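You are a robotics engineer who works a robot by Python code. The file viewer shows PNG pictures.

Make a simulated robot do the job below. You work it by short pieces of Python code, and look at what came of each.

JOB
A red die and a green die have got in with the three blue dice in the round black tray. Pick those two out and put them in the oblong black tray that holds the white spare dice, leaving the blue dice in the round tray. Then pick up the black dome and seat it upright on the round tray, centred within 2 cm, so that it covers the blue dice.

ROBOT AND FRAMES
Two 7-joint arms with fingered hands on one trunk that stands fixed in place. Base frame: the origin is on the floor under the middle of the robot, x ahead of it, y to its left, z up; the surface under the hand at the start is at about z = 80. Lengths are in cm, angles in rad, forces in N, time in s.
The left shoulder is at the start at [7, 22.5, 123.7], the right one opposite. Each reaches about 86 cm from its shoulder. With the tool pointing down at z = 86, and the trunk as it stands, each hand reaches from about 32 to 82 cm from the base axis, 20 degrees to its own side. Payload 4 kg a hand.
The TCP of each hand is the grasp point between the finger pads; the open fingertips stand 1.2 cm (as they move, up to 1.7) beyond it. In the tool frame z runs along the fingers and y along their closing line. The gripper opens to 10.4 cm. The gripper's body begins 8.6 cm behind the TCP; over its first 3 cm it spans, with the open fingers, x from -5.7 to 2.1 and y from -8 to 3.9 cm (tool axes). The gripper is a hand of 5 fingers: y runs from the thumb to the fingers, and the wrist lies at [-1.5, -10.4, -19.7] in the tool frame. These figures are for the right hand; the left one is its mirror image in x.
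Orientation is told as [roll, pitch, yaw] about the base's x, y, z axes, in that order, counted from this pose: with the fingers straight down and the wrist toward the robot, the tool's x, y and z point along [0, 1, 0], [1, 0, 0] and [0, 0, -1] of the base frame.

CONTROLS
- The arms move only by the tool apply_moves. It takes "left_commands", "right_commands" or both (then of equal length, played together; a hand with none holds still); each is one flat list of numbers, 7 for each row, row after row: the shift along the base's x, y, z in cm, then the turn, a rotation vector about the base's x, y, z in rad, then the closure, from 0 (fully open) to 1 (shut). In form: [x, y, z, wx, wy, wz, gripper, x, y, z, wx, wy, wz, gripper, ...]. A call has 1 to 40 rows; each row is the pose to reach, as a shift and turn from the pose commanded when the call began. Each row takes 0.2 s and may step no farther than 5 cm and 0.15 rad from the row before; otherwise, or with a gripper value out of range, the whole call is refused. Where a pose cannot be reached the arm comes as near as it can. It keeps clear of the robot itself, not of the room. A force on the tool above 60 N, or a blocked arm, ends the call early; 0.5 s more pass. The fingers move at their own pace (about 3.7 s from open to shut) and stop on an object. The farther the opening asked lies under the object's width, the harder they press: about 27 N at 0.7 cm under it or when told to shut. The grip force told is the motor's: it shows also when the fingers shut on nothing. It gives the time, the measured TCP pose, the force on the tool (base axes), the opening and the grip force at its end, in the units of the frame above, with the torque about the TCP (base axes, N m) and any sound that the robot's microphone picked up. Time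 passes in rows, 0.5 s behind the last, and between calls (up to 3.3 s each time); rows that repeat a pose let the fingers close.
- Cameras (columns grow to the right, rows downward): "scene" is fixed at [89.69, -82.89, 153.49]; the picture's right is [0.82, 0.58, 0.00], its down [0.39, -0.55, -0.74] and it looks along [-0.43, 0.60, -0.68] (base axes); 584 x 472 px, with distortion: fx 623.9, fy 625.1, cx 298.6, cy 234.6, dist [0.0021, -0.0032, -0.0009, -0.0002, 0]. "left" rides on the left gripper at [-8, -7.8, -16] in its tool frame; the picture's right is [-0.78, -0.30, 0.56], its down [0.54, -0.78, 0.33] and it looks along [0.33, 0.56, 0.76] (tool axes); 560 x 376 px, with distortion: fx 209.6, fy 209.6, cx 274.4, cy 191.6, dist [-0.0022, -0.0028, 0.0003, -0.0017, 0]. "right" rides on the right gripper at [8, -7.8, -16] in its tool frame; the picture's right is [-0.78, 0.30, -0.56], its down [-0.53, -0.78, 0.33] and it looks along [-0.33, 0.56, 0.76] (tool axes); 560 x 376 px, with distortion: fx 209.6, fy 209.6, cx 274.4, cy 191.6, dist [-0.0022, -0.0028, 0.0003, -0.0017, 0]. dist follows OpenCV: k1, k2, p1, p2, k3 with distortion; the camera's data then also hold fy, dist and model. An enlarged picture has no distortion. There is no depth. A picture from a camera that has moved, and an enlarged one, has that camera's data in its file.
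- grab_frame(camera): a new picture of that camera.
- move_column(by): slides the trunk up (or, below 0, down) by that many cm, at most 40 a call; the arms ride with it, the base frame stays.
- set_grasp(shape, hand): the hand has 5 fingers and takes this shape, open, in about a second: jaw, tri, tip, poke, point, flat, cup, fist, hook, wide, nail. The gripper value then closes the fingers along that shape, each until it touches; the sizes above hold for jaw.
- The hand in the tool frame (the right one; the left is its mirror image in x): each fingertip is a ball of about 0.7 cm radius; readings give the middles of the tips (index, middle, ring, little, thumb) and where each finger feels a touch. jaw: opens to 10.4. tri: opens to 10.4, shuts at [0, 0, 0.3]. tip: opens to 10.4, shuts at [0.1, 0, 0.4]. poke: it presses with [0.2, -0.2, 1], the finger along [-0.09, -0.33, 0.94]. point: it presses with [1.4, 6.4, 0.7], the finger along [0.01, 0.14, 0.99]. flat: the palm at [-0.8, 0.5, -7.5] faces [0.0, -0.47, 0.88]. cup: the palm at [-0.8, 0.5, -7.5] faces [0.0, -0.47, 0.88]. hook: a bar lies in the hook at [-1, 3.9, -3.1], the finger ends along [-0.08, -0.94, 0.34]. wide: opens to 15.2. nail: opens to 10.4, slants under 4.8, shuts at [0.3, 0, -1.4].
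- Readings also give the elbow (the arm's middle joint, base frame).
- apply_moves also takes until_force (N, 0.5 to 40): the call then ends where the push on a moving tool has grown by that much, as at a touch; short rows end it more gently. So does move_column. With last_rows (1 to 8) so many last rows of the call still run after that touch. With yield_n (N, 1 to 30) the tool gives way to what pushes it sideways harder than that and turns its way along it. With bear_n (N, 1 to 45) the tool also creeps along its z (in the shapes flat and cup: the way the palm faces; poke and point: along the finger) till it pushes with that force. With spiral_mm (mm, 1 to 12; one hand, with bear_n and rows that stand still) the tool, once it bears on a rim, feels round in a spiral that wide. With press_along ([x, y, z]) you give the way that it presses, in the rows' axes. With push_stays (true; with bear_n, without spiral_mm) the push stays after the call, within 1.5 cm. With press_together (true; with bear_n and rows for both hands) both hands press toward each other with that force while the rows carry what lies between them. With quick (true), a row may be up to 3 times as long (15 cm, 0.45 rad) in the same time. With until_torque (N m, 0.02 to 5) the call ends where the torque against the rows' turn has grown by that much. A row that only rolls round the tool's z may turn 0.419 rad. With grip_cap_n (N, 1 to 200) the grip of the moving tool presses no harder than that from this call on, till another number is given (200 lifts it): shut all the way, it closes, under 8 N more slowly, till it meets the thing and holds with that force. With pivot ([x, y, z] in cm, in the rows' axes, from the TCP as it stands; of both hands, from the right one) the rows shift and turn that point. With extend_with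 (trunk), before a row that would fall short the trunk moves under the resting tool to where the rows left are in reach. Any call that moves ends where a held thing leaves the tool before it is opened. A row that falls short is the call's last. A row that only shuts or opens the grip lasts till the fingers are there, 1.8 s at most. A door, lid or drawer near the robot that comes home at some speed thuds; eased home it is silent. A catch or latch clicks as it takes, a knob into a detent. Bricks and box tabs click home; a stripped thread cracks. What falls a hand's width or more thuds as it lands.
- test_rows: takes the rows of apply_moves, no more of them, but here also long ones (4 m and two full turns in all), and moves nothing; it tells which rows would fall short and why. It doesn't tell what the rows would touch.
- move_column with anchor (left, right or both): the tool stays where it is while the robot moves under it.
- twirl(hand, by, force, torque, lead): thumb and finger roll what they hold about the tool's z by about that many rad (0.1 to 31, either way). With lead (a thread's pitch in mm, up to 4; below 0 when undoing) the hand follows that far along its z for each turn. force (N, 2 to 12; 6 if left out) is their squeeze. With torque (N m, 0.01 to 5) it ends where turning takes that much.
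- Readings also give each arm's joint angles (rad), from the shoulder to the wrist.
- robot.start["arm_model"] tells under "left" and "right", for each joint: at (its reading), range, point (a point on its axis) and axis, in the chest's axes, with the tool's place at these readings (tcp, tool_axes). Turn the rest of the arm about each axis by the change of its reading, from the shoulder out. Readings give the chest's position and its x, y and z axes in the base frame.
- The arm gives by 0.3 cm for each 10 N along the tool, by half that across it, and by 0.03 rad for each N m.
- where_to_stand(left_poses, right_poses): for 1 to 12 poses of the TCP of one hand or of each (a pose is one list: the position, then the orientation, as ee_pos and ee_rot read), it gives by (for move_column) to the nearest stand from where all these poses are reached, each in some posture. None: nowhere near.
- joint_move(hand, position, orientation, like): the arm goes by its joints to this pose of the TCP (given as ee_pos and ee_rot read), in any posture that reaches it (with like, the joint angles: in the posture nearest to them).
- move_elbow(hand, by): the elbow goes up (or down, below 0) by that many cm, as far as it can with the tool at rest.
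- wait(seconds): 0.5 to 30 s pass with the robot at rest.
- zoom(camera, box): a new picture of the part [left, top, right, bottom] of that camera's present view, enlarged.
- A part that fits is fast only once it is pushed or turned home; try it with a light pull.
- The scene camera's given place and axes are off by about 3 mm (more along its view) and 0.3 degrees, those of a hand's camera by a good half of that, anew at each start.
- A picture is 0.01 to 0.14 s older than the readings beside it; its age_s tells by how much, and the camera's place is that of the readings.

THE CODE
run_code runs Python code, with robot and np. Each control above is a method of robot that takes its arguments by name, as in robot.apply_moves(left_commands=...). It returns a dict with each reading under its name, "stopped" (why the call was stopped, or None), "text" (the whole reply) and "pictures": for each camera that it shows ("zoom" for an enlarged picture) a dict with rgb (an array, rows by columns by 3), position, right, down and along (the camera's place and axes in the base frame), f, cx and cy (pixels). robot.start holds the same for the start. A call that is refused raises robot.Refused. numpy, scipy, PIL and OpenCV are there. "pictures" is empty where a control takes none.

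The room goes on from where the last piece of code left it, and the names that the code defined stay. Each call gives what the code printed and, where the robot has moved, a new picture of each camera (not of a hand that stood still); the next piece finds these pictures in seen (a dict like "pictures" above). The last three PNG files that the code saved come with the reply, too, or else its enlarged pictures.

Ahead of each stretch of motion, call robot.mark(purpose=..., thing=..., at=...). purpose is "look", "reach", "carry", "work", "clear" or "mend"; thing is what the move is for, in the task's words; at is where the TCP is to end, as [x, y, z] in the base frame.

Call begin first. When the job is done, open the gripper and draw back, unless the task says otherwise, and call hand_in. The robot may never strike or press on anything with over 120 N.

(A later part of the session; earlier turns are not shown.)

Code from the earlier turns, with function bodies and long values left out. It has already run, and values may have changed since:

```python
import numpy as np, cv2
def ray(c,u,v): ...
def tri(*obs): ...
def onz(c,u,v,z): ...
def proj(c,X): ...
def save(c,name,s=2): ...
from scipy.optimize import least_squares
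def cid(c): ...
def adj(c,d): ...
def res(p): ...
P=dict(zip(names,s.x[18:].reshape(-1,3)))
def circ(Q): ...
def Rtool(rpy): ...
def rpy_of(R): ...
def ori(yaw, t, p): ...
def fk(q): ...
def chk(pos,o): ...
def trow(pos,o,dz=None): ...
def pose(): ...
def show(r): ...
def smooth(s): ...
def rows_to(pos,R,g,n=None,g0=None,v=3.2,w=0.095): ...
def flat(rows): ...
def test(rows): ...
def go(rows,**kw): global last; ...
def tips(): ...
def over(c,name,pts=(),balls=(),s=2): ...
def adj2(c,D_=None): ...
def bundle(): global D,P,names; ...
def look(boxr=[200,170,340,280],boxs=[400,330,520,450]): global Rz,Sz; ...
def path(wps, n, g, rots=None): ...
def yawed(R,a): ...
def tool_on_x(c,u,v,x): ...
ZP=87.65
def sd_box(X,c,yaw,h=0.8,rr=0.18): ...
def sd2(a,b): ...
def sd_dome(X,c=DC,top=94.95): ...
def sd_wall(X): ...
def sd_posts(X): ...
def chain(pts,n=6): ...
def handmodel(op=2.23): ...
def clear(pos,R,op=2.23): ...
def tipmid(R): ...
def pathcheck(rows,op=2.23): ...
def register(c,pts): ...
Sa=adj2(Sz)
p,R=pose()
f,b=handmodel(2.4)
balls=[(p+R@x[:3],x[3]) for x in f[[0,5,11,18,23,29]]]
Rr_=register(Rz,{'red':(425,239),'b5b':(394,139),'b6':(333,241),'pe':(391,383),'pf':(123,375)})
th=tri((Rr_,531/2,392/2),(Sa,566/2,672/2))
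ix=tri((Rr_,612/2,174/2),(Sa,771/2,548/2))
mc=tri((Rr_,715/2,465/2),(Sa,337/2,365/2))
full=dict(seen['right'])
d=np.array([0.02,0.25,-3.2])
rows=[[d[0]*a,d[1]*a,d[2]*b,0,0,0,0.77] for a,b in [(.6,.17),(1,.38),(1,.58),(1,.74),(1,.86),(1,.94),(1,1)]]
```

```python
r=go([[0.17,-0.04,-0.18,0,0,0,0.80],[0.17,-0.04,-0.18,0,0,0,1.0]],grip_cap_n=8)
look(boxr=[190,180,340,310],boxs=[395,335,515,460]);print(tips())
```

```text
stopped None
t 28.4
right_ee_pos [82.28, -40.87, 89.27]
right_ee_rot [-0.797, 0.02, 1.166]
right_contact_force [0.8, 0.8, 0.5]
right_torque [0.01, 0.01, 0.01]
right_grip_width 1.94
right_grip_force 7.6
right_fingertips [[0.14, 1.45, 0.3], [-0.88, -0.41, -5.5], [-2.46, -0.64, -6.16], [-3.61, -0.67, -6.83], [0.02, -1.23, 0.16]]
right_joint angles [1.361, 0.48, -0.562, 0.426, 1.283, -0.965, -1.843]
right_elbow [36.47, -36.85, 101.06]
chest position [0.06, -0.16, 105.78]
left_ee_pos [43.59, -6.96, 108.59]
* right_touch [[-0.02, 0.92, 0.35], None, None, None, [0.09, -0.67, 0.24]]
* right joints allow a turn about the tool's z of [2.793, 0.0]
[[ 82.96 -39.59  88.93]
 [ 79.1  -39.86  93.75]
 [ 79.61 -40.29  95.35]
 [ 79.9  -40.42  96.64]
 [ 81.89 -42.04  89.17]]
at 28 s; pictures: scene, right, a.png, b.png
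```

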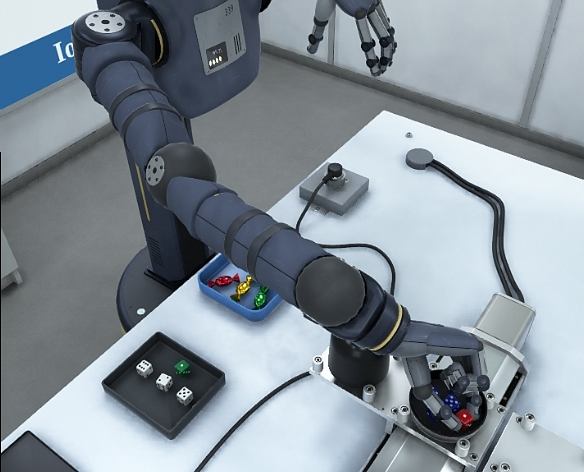

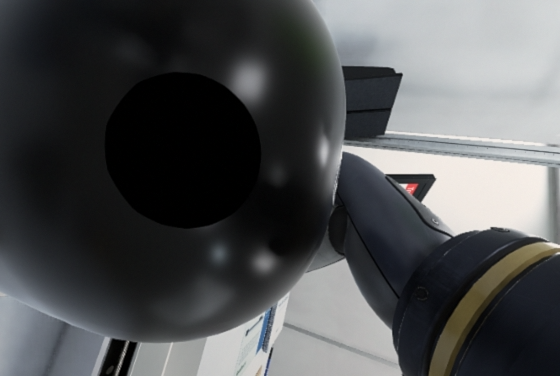

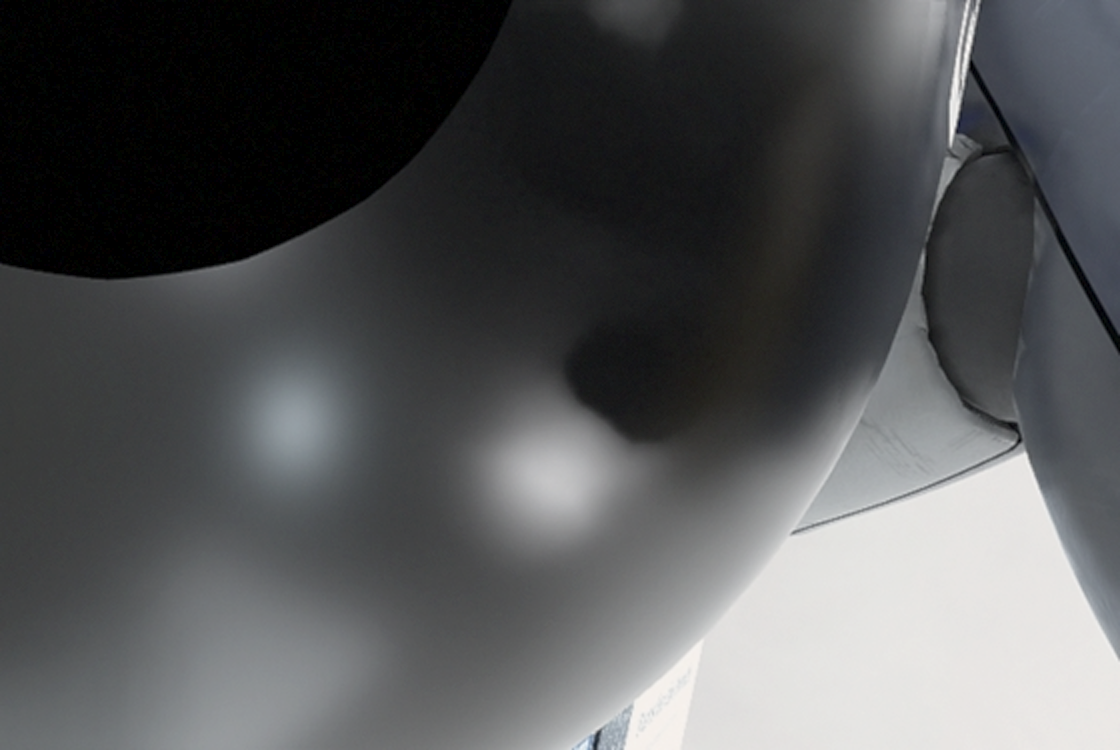

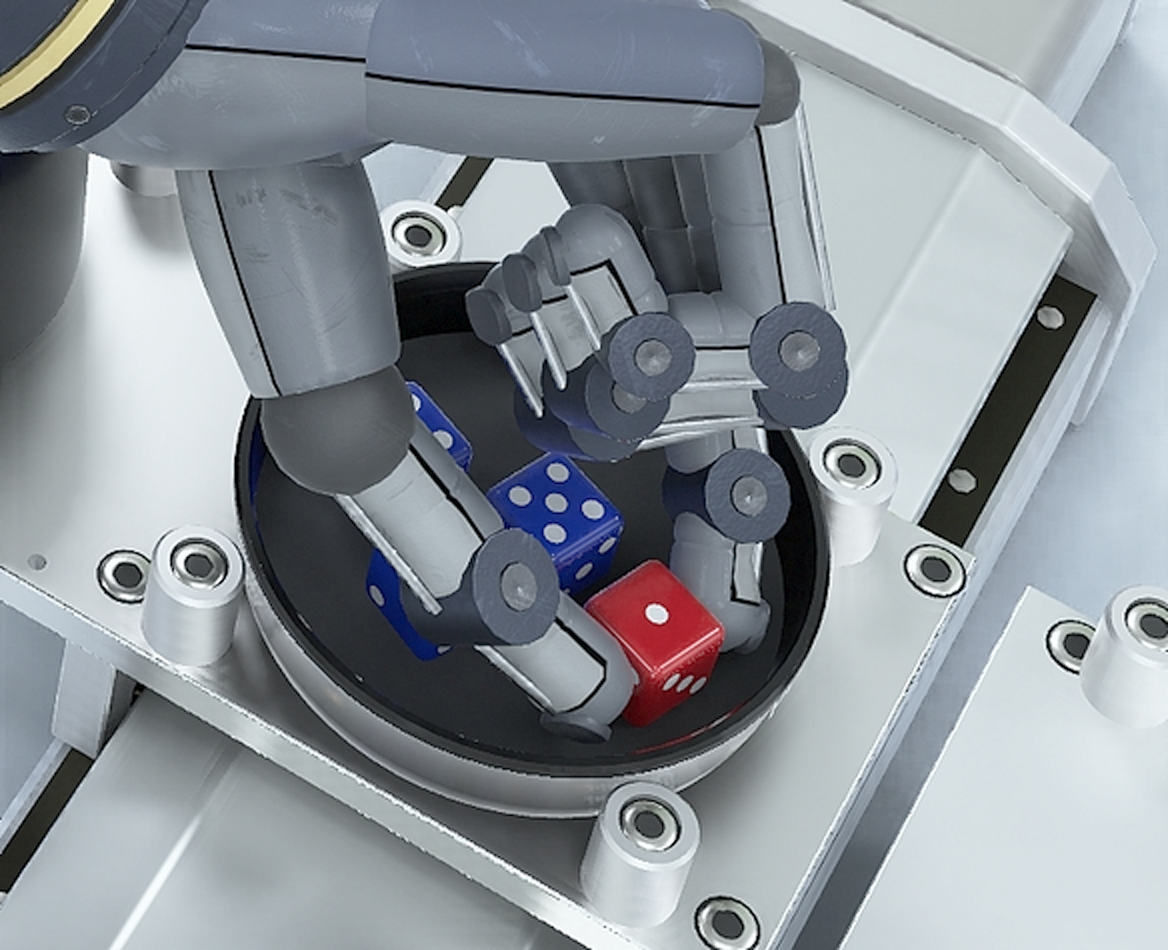

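```python
p,Rc=pose()
wps=[p+[-.15,0,3.2],(79.5,-41.8,98),(70,-46,100.5),(58,-52,97),(49,-56.3,90),(46.7,-56.9,84.2)]
rots=[None,yawed(Rc,-2),yawed(Rc,-15),yawed(Rc,-35),yawed(Rc,-53),yawed(Rc,-57)]
rows=path(wps,22,1.0,rots);pathcheck(rows,1.5);test(rows)
```

```text
max step 3.52 0.09
[ 82.27 -40.87  90.1 ] dome 1.8 low 89.0 reach 63.4
[ 82.22 -40.87  91.24] dome 2.6 low 90.2 reach 63.3
[ 82.11 -40.87  92.68] dome 3.8 low 91.6 reach 63.3
[ 81.62 -41.02  94.59] dome 5.1 low 93.5 reach 62.9
[ 80.59 -41.39  96.72] dome 6.5 low 95.7 reach 62.1
[ 79.22 -41.91  98.19] dome 7.3 low 97.1 reach 61.0
[ 77.12 -42.78  99.18] dome 7.1 low 98.1 reach 59.2
[ 74.28 -44.04  99.99] dome 6.6 low 98.9 reach 56.6
[ 71.16 -45.46 100.45] dome 6.0 low 99.4 reach 53.9
[ 68.22 -46.85 100.38] dome 5.9 low 99.3 reach 51.4
[ 65.21 -48.36  99.76] dome 6.2 low 98.7 reach 48.8
[ 62.19 -49.89  98.76] dome 7.2 low 97.7 reach 46.4
[ 59.34 -51.34  97.59] dome 8.6 low 96.5 reach 44.2
[ 56.71 -52.64  96.37] dome 10.1 low 95.3 reach 42.2
[ 54.12 -53.95  94.84] dome 11.9 low 93.8 reach 40.5
[ 51.81 -55.11  93.09] dome 13.2 low 92.0 reach 39.0
[ 49.99 -55.94  91.31] dome 14.3 low 90.2 reach 38.0
[ 48.77 -56.37  89.63] dome 15.0 low 88.6 reach 37.3
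[ 47.91 -56.63  87.99] dome 15.6 low 86.9 reach 36.9
[ 47.3  -56.8   86.46] dome 16.1 low 85.4 reach 36.7
[ 46.91 -56.88  85.17] dome 16.4 low 84.1 reach 36.6
[ 46.7 -56.9  84.2] dome 16.6 low 83.1 reach 36.6
every row is in reach
right fingertips at the last pose, as now bent (base frame): [[48.1, -56.9, 84.0], [45.8, -53.7, 88.8], [45.8, -54.4, 90.4], [45.7, -54.7, 91.6], [45.4, -57.3, 84.2]]
at 28 s; pictures: scene
```

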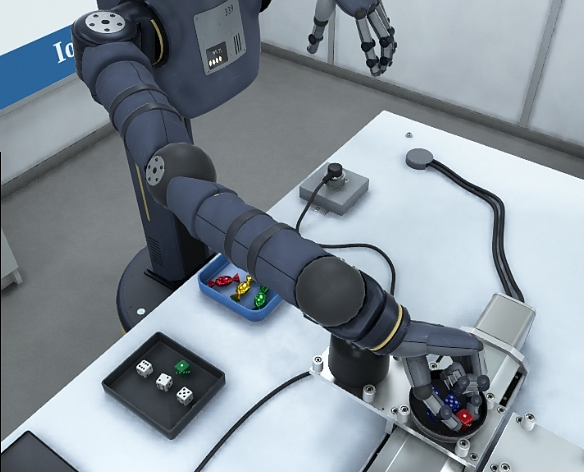

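```python
robot.mark(purpose='carry',thing='red die',at=[46.7,-56.9,81.6])
r=go(rows)
look(boxr=[170,150,370,330],boxs=[85,300,245,450]);print(tips())
```

```text
stopped None
t 33.3
right_ee_pos [46.82, -56.92, 84.26]
right_ee_rot [-0.804, 0.02, 0.179]
right_contact_force [0.9, 0.1, -0.1]
right_torque [0.03, 0.01, -0.03]
right_grip_width 1.95
right_grip_force 7.9
right_fingertips [[0.08, 1.28, 0.33], [-0.83, -0.14, -5.81], [-2.53, -0.36, -6.62], [-3.7, -0.62, -6.99], [0.02, -1.23, 0.16]]
right_joint angles [0.532, 1.712, -0.836, 2.054, 0.489, -0.918, 0.464]
right_elbow [6.34, -55.62, 108.93]
chest position [0.01, -0.06, 105.54]
left_ee_pos [43.57, -6.97, 108.6]
* right_touch [[0.06, 0.89, 0.34], None, None, None, [0.14, -0.68, 0.22]]
* right joints allow a turn about the tool's z of [1.571, -3.665]
[[ 48.11 -56.87  83.95]
 [ 46.13 -53.38  88.89]
 [ 46.06 -54.    90.68]
 [ 45.92 -54.58  91.79]
 [ 45.63 -57.24  84.16]]
at 33 s; pictures: scene, right, a.png, b.png
```

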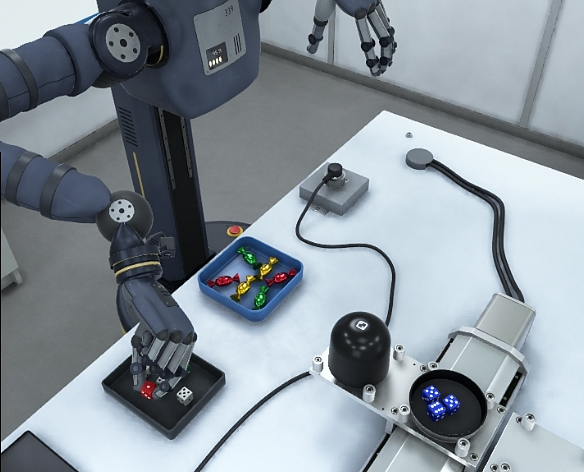

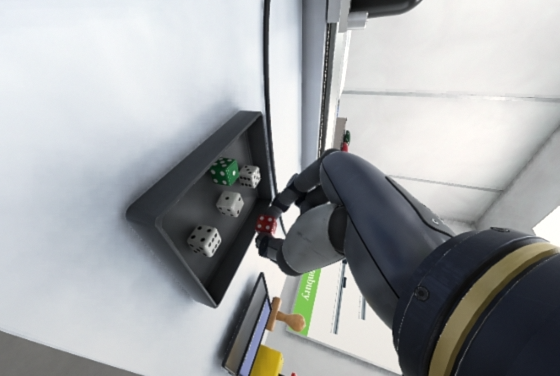

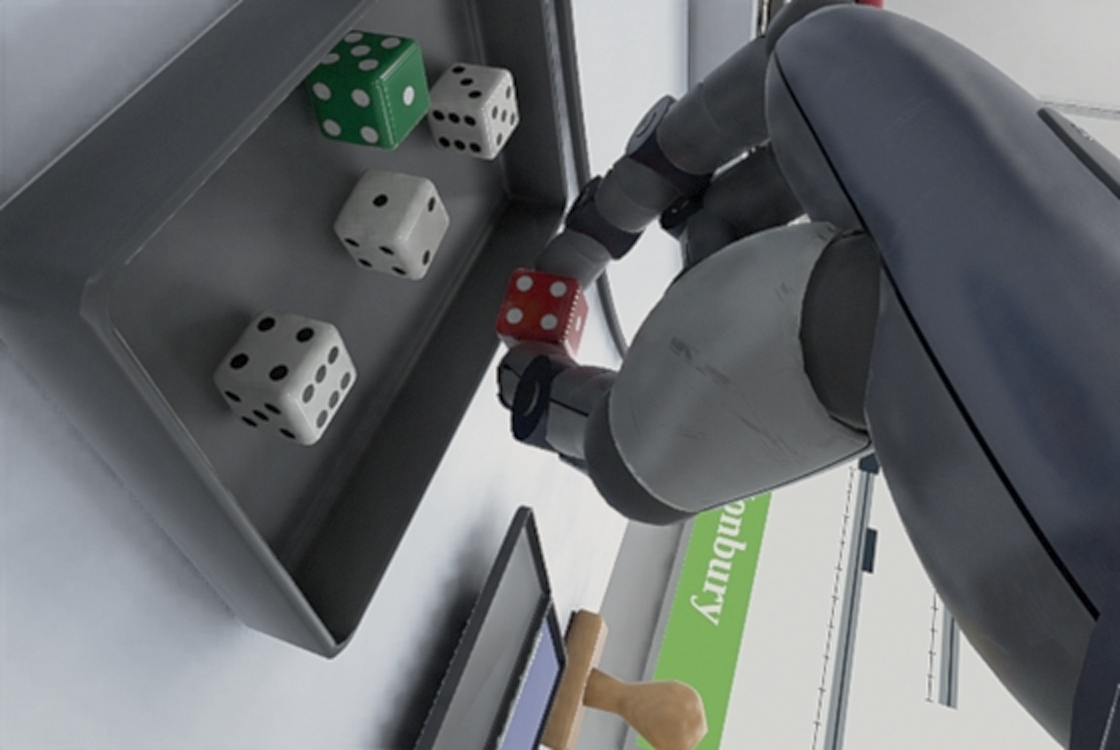

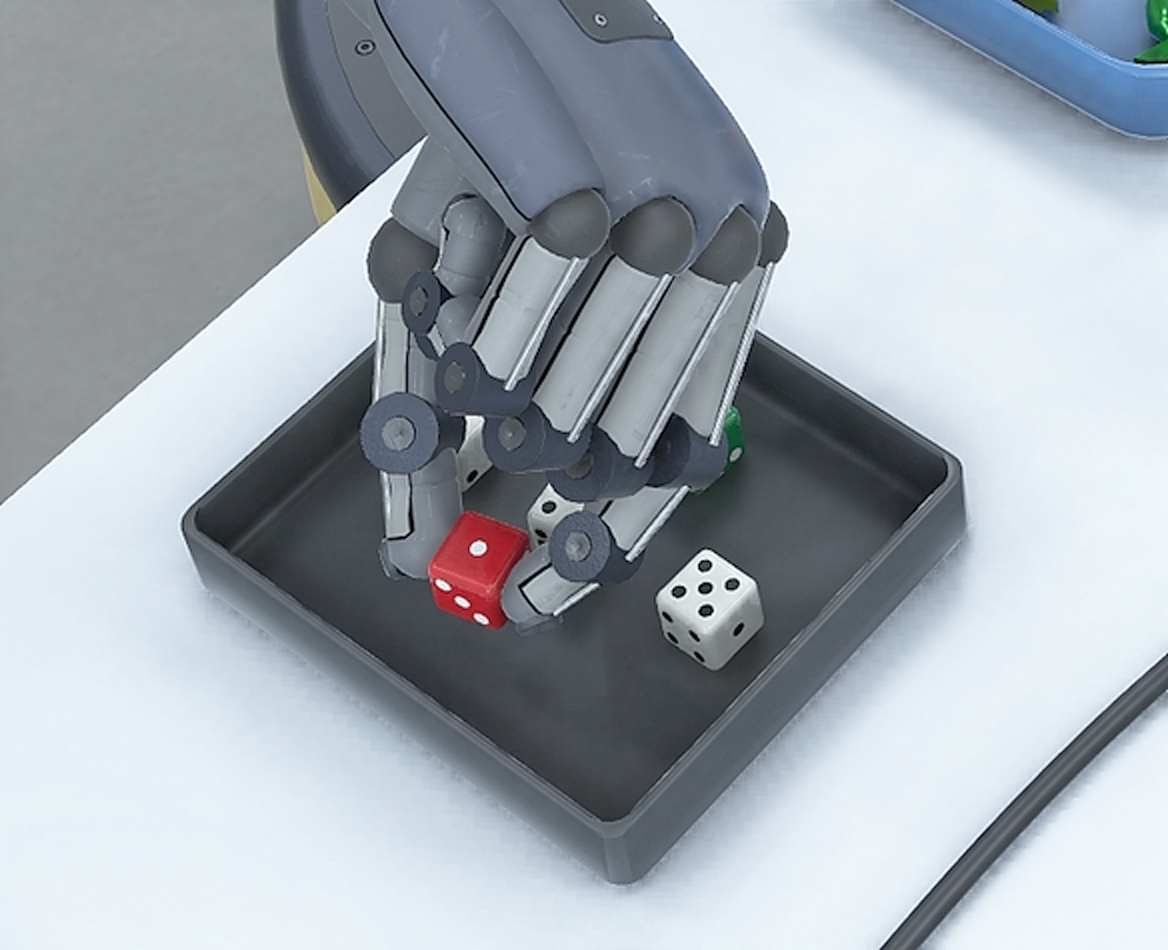

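```python
Ra=adj2(Rz);Sa=adj2(Sz)
print('red top',tri((Ra,578/2,324/2),(Sa,478/2,548/2)))
print('w5',tri((Ra,503/2,115/2),(Sa,706/2,588/2)))
print('w6',tri((Ra,327/2,388/2),(Sa,449/2,414/2)))
print('corner',tri((Ra,333/2,652/2),(Sa,190/2,520/2)))
```

```text
red top (array([ 46.95, -56.89,  84.66]), [0.05, 0.05])
w5 (array([ 49.92, -53.85,  82.02]), [0.05, 0.05])
w6 (array([ 42.33, -53.83,  82.05]), [0.06, 0.06])
corner (array([ 39.84, -58.94,  82.12]), [0.06, 0.06])
at 33 s; pictures: none, as the robot has not moved
```

```python
rows=[[-0.15*min(1,-z/1.5),0,z,0,0,0,1] for z in (-.5,-1.0,-1.5,-1.95,-2.3,-2.52,-2.68)]
r=go(rows,until_force=2.5)
look(boxr=[170,150,370,330],boxs=[85,300,245,450])
```

```text
stopped None
t 35.0
right_ee_pos [46.56, -56.98, 81.67]
right_ee_rot [-0.804, 0.02, 0.181]
right_contact_force [-0.2, 0.0, 0.9]
right_torque [0.0, -0.02, 0.0]
right_grip_width 1.95
right_grip_force 8.4
right_fingertips [[0.08, 1.28, 0.33], [-0.83, -0.14, -5.81], [-2.53, -0.36, -6.62], [-3.7, -0.62, -6.99], [0.02, -1.23, 0.16]]
right_joint angles [0.504, 1.682, -0.88, 2.039, 0.401, -0.901, 0.531]
right_elbow [7.16, -55.49, 108.18]
chest position [0.03, -0.06, 105.54]
left_ee_pos [43.59, -6.97, 108.59]
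* right_touch [[0.09, 0.93, 0.24], None, None, None, [0.11, -0.7, 0.22]]
* right joints allow a turn about the tool's z of [1.571, -3.665]
at 35 s; pictures: scene, right, a.png, b.png
```

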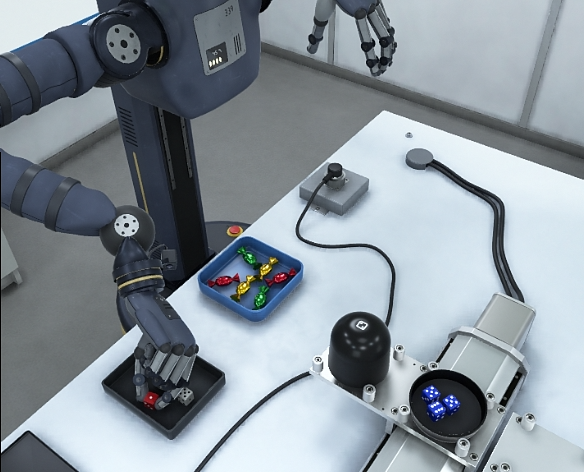

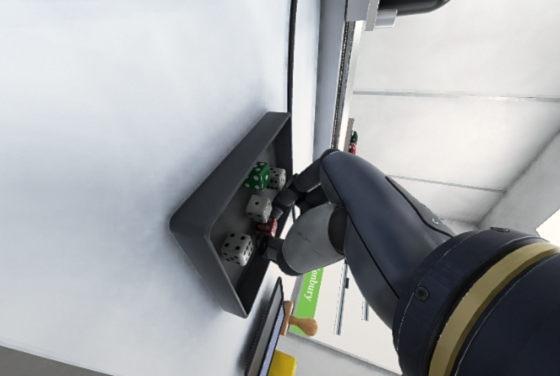

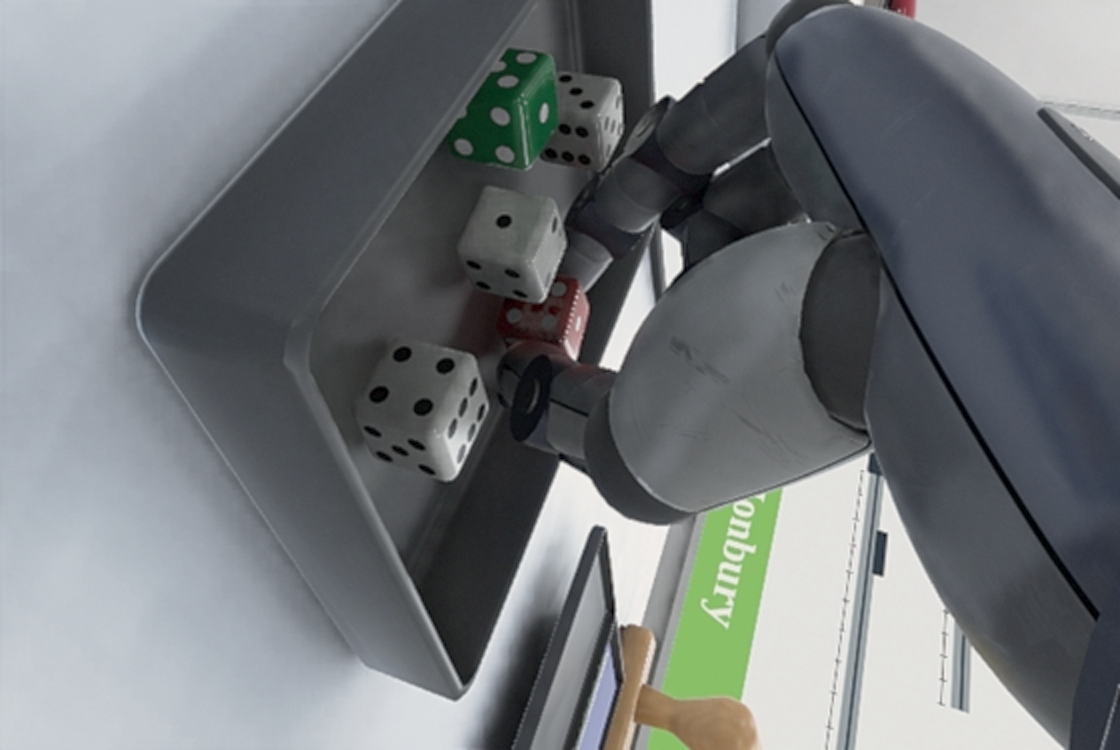

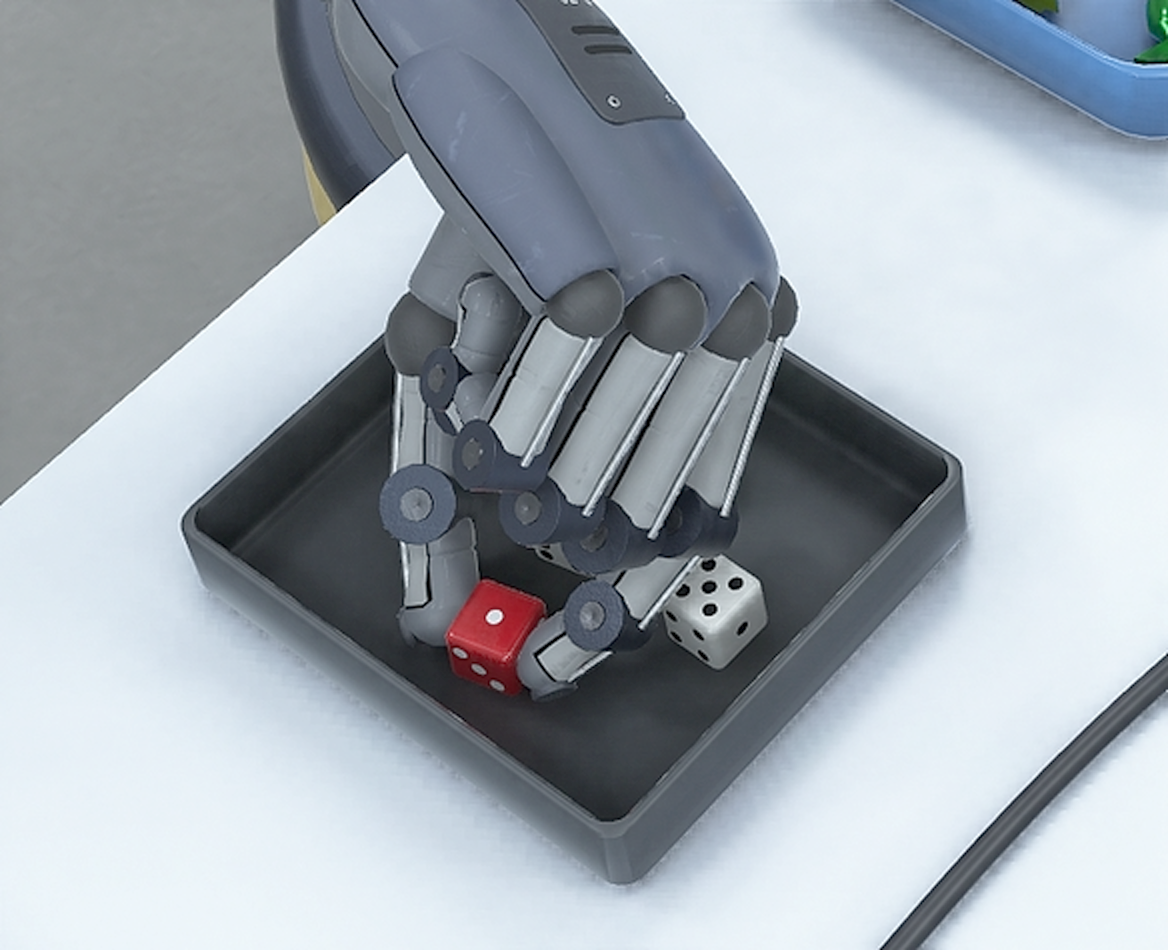

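```python
robot.mark(purpose='clear',thing='red die',at=[46.5,-56.8,86])
r=go([[0,0,0,0,0,0,0.80]])
Rd=ori(12,20,2)
robot.mark(purpose='reach',thing='black dome',at=[68.05,-39.9,91.2])
wps=[(46.5,-56.8,86),(48.5,-55,93),(55,-49.5,99),(62,-44,100.5),(67.9,-39.95,98.5)]
rots=[None,ori(10.5,42,-1),ori(11,32,1),ori(12,24,2),Rd]
rows=path(wps,17,0.8,rots)
rows[:,6]=np.interp(np.arange(17),[2,12],[0.8,0.0])
pathcheck(rows,10.3)
t=robot.test_rows(right_commands=flat(rows));print(t['text'])
if 'every row is in reach' in t['text'] and r['right_grip_force']<1.5:
    r=go(rows)
    last=robot.set_grasp(shape='tri',hand='right');show(last)
    look(boxr=[150,160,350,340],boxs=[290,260,440,410]);print(tips())
```

```text
stopped None
t 35.7
right_ee_pos [46.55, -56.99, 81.67]
right_ee_rot [-0.804, 0.02, 0.179]
right_contact_force [-0.9, -0.4, -0.5]
right_torque [0.0, -0.01, 0.0]
right_grip_width 2.09
right_grip_force 0.1
right_fingertips [[0.02, 1.45, 0.28], [-0.83, -0.14, -5.81], [-2.53, -0.36, -6.62], [-3.7, -0.62, -6.99], [-0.1, -1.53, 0.2]]
right_joint angles [0.504, 1.682, -0.88, 2.039, 0.401, -0.902, 0.531]
right_elbow [7.16, -55.49, 108.18]
chest position [0.02, -0.06, 105.54]
left_ee_pos [43.58, -6.97, 108.59]
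* left_mean force [0.34, 0.05, -0.08]
* right_mean force [-0.1, 0.18, 0.07]
* right_touch [[0.06, 0.95, 0.3], None, None, None, [0.07, -0.64, 0.16]]
* right joints allow a turn about the tool's z of [1.571, -3.665]
max step 3.37 0.06
[ 46.52 -56.98  82.58] dome 16.7 low 81.4 reach 36.8
[ 46.51 -56.93  83.91] dome 16.7 low 82.8 reach 36.5
[ 46.5  -56.83  85.61] dome 16.6 low 84.5 reach 36.2
[ 46.67 -56.58  87.71] dome 16.3 low 86.5 reach 35.9
[ 47.32 -56.01  90.18] dome 15.5 low 89.0 reach 36.2
[ 48.31 -55.17  92.6 ] dome 14.4 low 91.4 reach 36.9
[ 49.64 -54.01  94.77] dome 13.2 low 93.6 reach 37.9
[ 51.62 -52.32  96.86] dome 11.4 low 95.8 reach 39.5
[ 53.89 -50.42  98.48] dome 9.6 low 97.3 reach 41.4
[ 56.1  -48.6   99.38] dome 7.7 low 98.2 reach 43.1
[ 58.4  -46.76 100.03] dome 6.2 low 98.8 reach 45.0
[ 60.64 -45.02 100.42] dome 5.2 low 99.1 reach 46.8
[ 62.65 -43.53 100.47] dome 4.8 low 99.2 reach 48.4
[ 64.42 -42.28 100.12] dome 4.4 low 98.8 reach 49.7
[ 65.91 -41.26  99.55] dome 4.2 low 98.3 reach 50.8
[ 67.08 -40.48  98.97] dome 4.2 low 97.7 reach 51.7
[ 67.9  -39.95  98.5 ] dome 4.2 low 97.2 reach 52.3
every row is in reach
right fingertips at the last pose, as now bent (base frame): [[69.4, -39.6, 98.2], [67.3, -38.9, 104.3], [67.3, -40.2, 105.5], [67.3, -41.2, 106.3], [66.5, -40.3, 98.2]]
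stopped None
t 39.8
right_ee_pos [67.92, -39.84, 98.49]
right_ee_rot [-0.352, -0.033, 0.206]
right_contact_force [0.1, 0.5, -0.2]
right_torque [0.02, 0.0, 0.0]
right_grip_width 9.67
right_grip_force 0.0
right_fingertips [[-0.02, 5.7, 0.37], [-0.97, -0.41, -4.73], [-2.46, -0.69, -5.45], [-3.65, -0.88, -6.18], [0.04, -5.88, 0.21]]
right_joint angles [1.257, 0.742, -0.618, 1.361, 0.737, -1.536, -0.082]
right_elbow [31.43, -43.93, 99.48]
chest position [-0.05, -0.07, 105.75]
left_ee_pos [43.59, -6.96, 108.59]
* right joints allow a turn about the tool's z of [2.269, -1.222]
stopped None
t 40.7
right_ee_pos [67.9, -39.87, 98.47]
right_ee_rot [-0.352, -0.033, 0.204]
right_contact_force [0.6, 0.9, 0.1]
right_torque [0.02, 0.02, 0.0]
right_grip_width 9.42
right_grip_force 0.0
right_fingertips [[0.98, 5.86, 0.25], [-0.95, 5.29, 0.58], [-2.46, -0.69, -5.45], [-3.65, -0.88, -6.18], [0.04, -5.88, 0.21]]
right_joint angles [1.255, 0.744, -0.618, 1.363, 0.737, -1.536, -0.082]
right_elbow [31.46, -44.12, 99.32]
chest position [-0.04, -0.07, 105.75]
left_ee_pos [43.59, -6.96, 108.59]
[[ 73.48 -37.86  98.09]
 [ 73.31 -39.87  98.43]
 [ 67.12 -40.47 104.41]
 [ 67.07 -41.36 105.5 ]
 [ 62.16 -41.09  98.07]]
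at 41 s; pictures: scene, right, a.png, b.png
```

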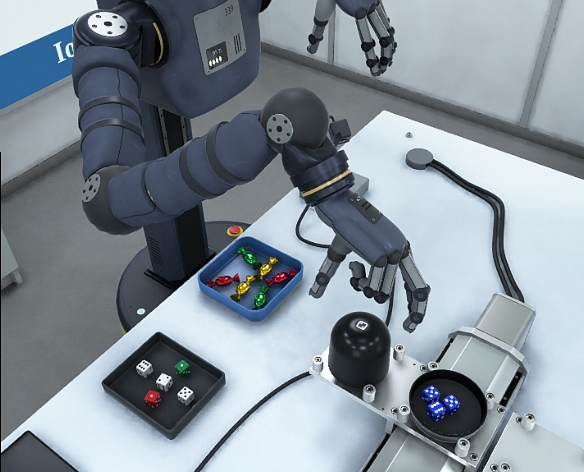

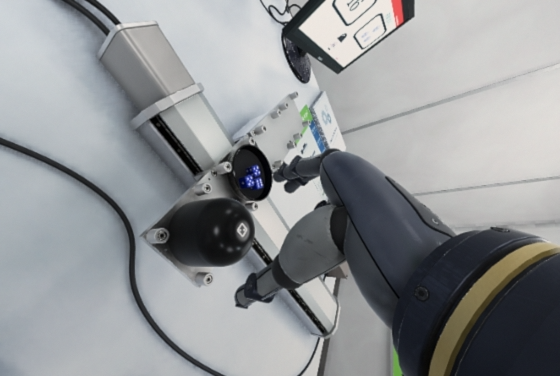

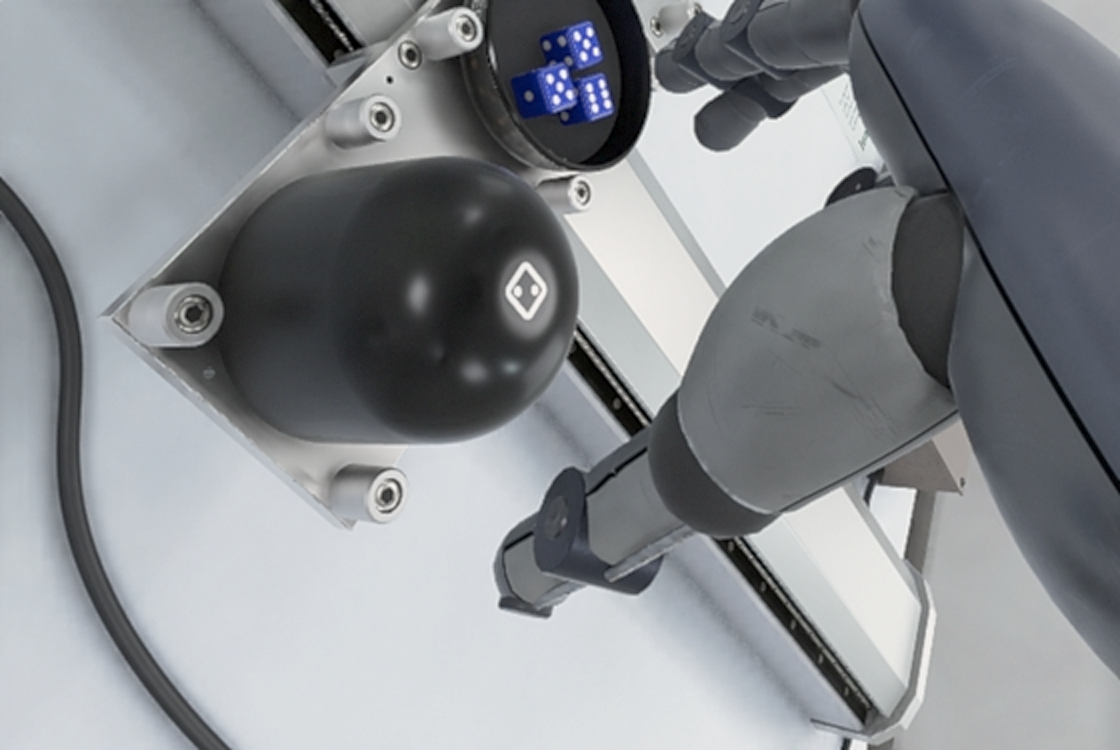

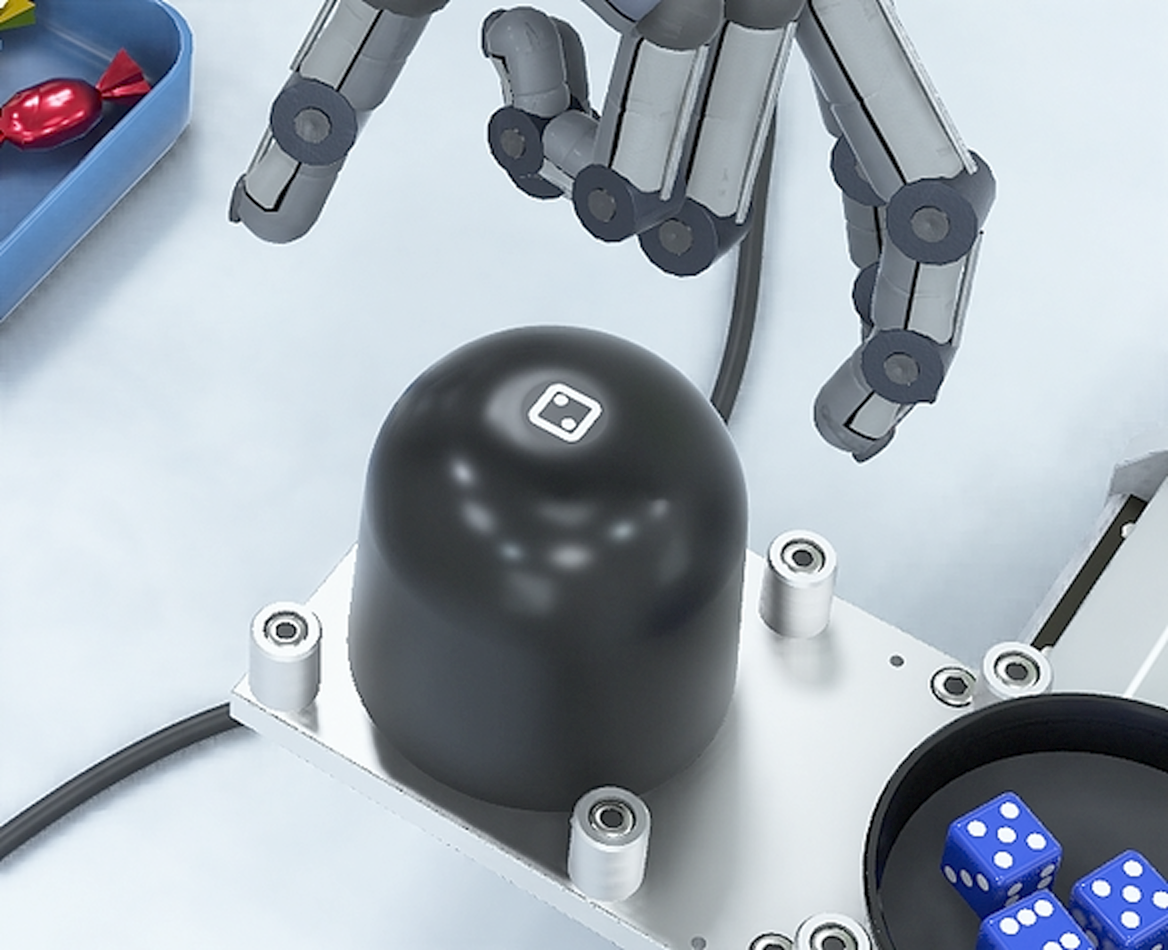

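```python
Sa=adj2(Sz)
Ra=register(Rz,{'dome':(526,291),'pa':(386,495),'pg':(194,314),'pb':(380,117),'pc':(465,29),'pf':(581,193),'b5a':(560,87),'b6':(596,97),'b5b':(585,44)})
silS=[(349,630),(356,555),(368,480),(400,405),(470,345),(560,324),(650,347),(715,408),(745,490),(744,600),(738,670)]
silR=[(290,184),(350,168),(440,156),(510,175),(560,225),(579,295),(560,365),(510,420),(440,443),(330,442)]
def sdD(X,q):
    cx,cy,Rb,tap,rr,top=q
    r=np.linalg.norm(X[:,:2]-[cx,cy],axis=1)+tap*(np.minimum(X[:,2],top-rr)-ZP)
    return np.maximum(sd2(r-(Rb-rr),X[:,2]-(top-rr))-rr,ZP-.3-X[:,2])
def f(q):
    out=[]
    for c,sil in((Sa,silS),(Ra,silR)):
        for u,v in sil:
            o,d=ray(c,u/2,v/2);t0=(np.array([68,-40,92])-o)@d
            out.append(sdD(o+np.outer(t0+np.linspace(-6,6,400),d),q).min())
    return np.r_[out,(q[5]-94.94)*3]
s=least_squares(f,[68.05,-39.93,3.9,0.02,3,94.95]);print(np.round(s.x,3).tolist(),s.fun);qD=s.x
p,R=pose()
for n,(u,v,x) in {'ringPIP':(678,237,-3.55),'ringDIP':(535,168,-3.35),'litPIP':(602,203,-5.1),'litDIP':(513,143,-4.65),'midPIP':(928,223,-1.85),'midDIP':(898,368,-1.8),'midtip':(850,415,-.95),'thumb':(280,203,0)}.items():
    X=tool_on_x(Sa,u/2,v/2,x);print(n,X,p+R@X)
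print(tri((Sa,850/2,415/2),(Ra,719/2,128/2)),tri((Sa,280/2,203/2),(Ra,535/2,568/2)))
```

```text
reg [-0.01, 0.004, 0.22, -0.003, -0.001, 0.002] [ 0.07 -0.5   0.35  0.13 -0.48  0.53  0.52  0.29 -0.08 -0.55 -0.44 -0.17
 -0.64  0.21  0.68 -0.1   0.37 -0.  ]
[68.055, -39.93, 3.887, 0.048, 2.906, 94.941] [-0.02  0.03 -0.02 -0.06 -0.03  0.04  0.08  0.04 -0.01  0.06  0.04 -0.08
 -0.02 -0.01 -0.07 -0.04  0.02 -0.01  0.    0.03  0.03  0.  ]
ringPIP [-3.55  2.49 -3.42] [ 70.63 -41.5  102.99]
ringDIP [-3.35 -0.2  -3.83] [ 67.92 -41.73 103.21]
litPIP [-5.1   1.45 -4.47] [ 69.78 -42.8  104.47]
litDIP [-4.65 -0.33 -4.86] [ 67.93 -42.61 104.62]
midPIP [-1.85  6.31 -4.1 ] [ 74.   -38.94 103.16]
midDIP [-1.8   6.31 -1.22] [ 74.28 -39.85 100.44]
midtip [-0.95  5.55  0.44] [ 73.54 -39.77  98.57]
thumb [ 0.   -5.75  0.13] [ 62.28 -41.08  98.16]
(array([ 73.48, -39.8 ,  98.52]), [0.08, 0.08]) (array([ 62.24, -41.13,  98.19]), [0.07, 0.07])
at 41 s; pictures: none, as the robot has not moved
```

```python
p,R=pose();d=np.array([68.03,-39.83,91.5])-p
rows=[[d[0]*a,d[1]*a,d[2]*b,0,0,0,g] for a,b,g in [(.4,.12,.0),(.8,.32,.03),(1,.55,.06),(1,.75,.1),(1,.88,.1),(1,.96,.1),(1,1,.1)]]
r=go(rows,until_force=3)
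look(boxr=[150,130,370,350],boxs=[290,260,440,410]);print(tips())
```

```text
stopped None
t 46.0
right_ee_pos [68.03, -39.84, 91.34]
right_ee_rot [-0.352, -0.033, 0.206]
right_contact_force [-0.1, 0.3, 0.3]
right_torque [-0.03, 0.0, -0.01]
right_grip_width 9.61
right_grip_force 0.0
right_fingertips [[0.81, 5.19, 0.48], [-0.9, 5.33, 0.4], [-2.46, -0.69, -5.45], [-3.66, -0.69, -6.25], [-0.02, -5.52, 0.32]]
right_joint angles [1.096, 0.766, -0.616, 1.408, 0.705, -1.414, -0.038]
right_elbow [29.56, -44.63, 95.96]
chest position [-0.04, -0.08, 105.75]
left_ee_pos [43.6, -6.97, 108.59]
* right joints allow a turn about the tool's z of [2.269, -1.222]
[[ 73.01 -38.19  90.78]
 [ 73.45 -39.71  91.45]
 [ 67.25 -40.44  97.28]
 [ 67.39 -41.28  98.44]
 [ 62.67 -41.09  90.86]]
at 46 s; pictures: scene, right, a.png, b.png
```

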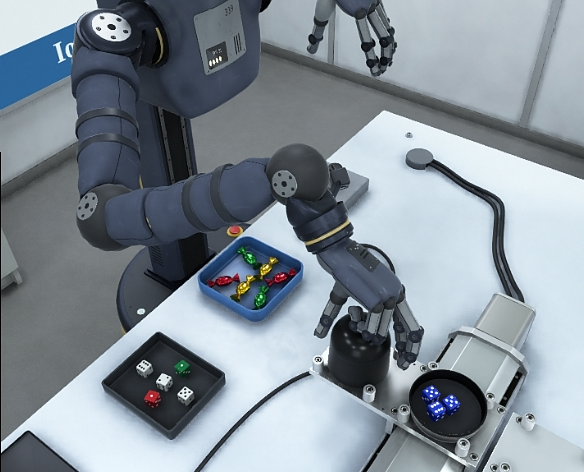

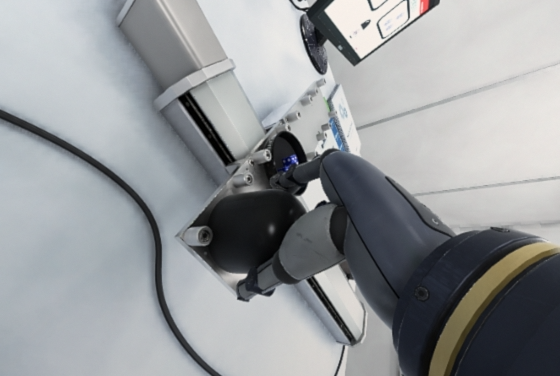

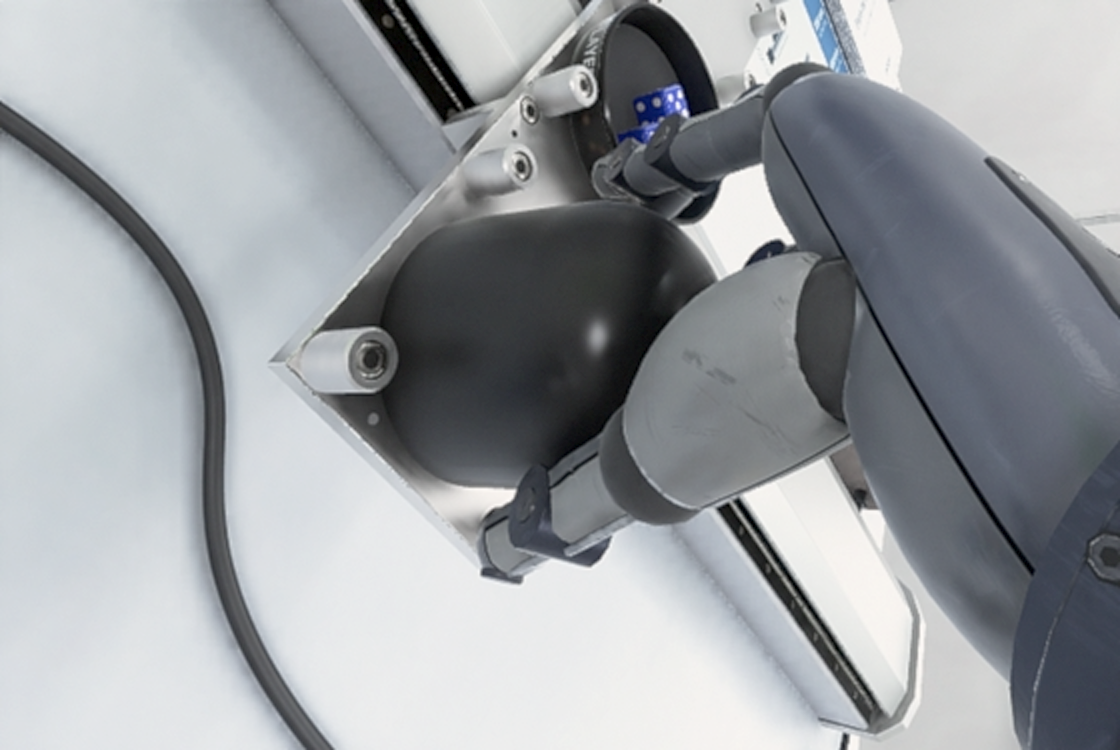

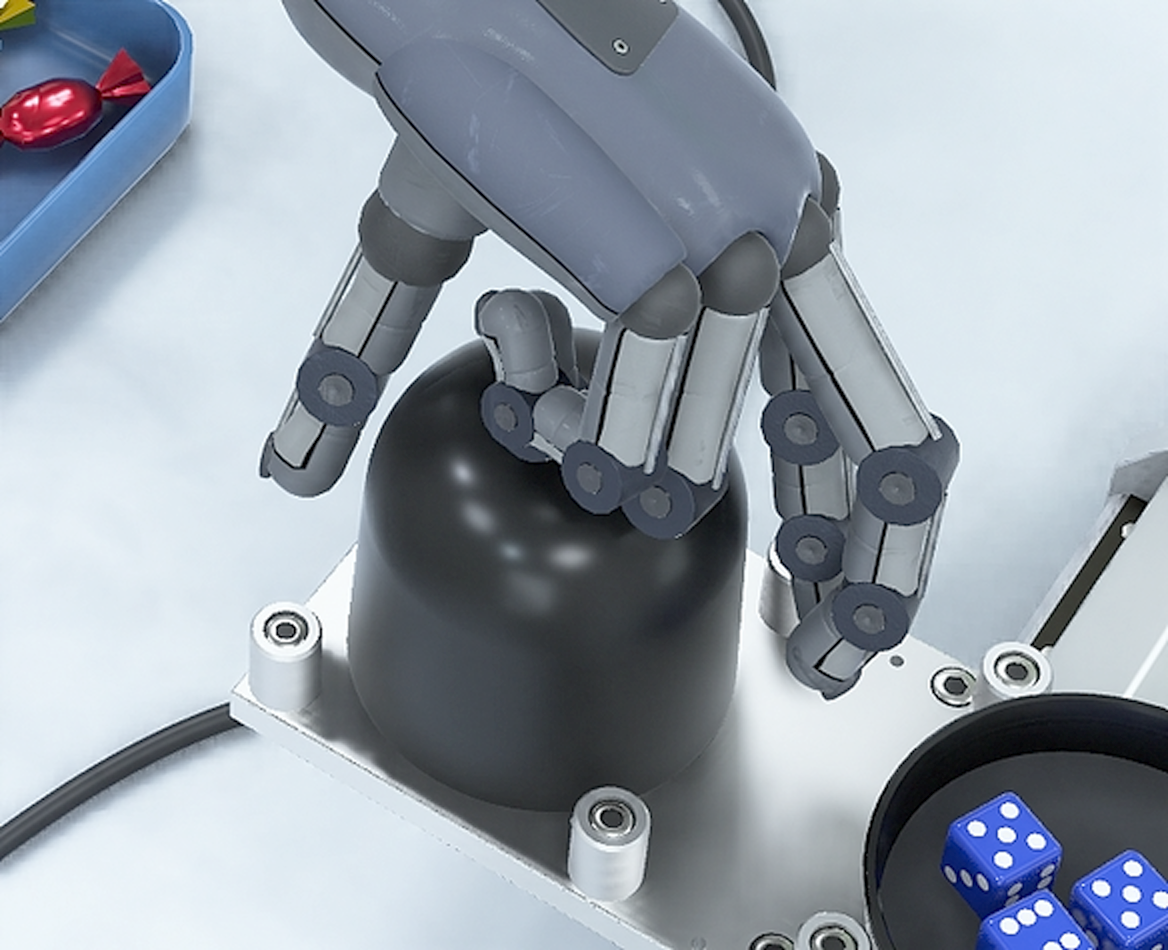

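```python
Rz0,Sz0=Rz,Sz
r=go([[0,0,0,0,0,0,0.5]],grip_cap_n=12)
look(boxr=[150,130,370,350],boxs=[290,260,440,410]);print(tips())
```

```text
stopped None
t 47.5
right_ee_pos [68.04, -39.84, 91.36]
right_ee_rot [-0.352, -0.033, 0.204]
right_contact_force [0.5, 0.1, -0.4]
right_torque [0.0, 0.0, 0.0]
right_grip_width 6.82
right_grip_force 12.1
right_fingertips [[0.89, 4.04, 0.41], [-0.94, 3.96, 0.33], [-2.53, -0.69, -6.05], [-3.63, -0.8, -6.74], [-0.01, -4.24, 0.25]]
right_joint angles [1.096, 0.768, -0.616, 1.408, 0.705, -1.414, -0.038]
right_elbow [29.56, -44.63, 95.96]
chest position [-0.03, -0.08, 105.75]
left_ee_pos [43.6, -6.96, 108.58]
* left_mean force [0.16, -0.03, 0.11]
* right_mean force [0.07, -0.01, -0.14]
* right_touch [[0.93, 3.54, 0.42], [-0.69, 3.54, 0.33], None, None, [-0.04, -3.8, 0.25]]
* right joints allow a turn about the tool's z of [2.269, -1.222]
[[ 71.88 -38.34  90.8 ]
 [ 72.12 -40.01  91.5 ]
 [ 67.21 -40.31  97.88]
 [ 67.23 -41.11  98.91]
 [ 63.92 -40.79  90.99]]
at 48 s; pictures: scene, right, a.png, b.png
```

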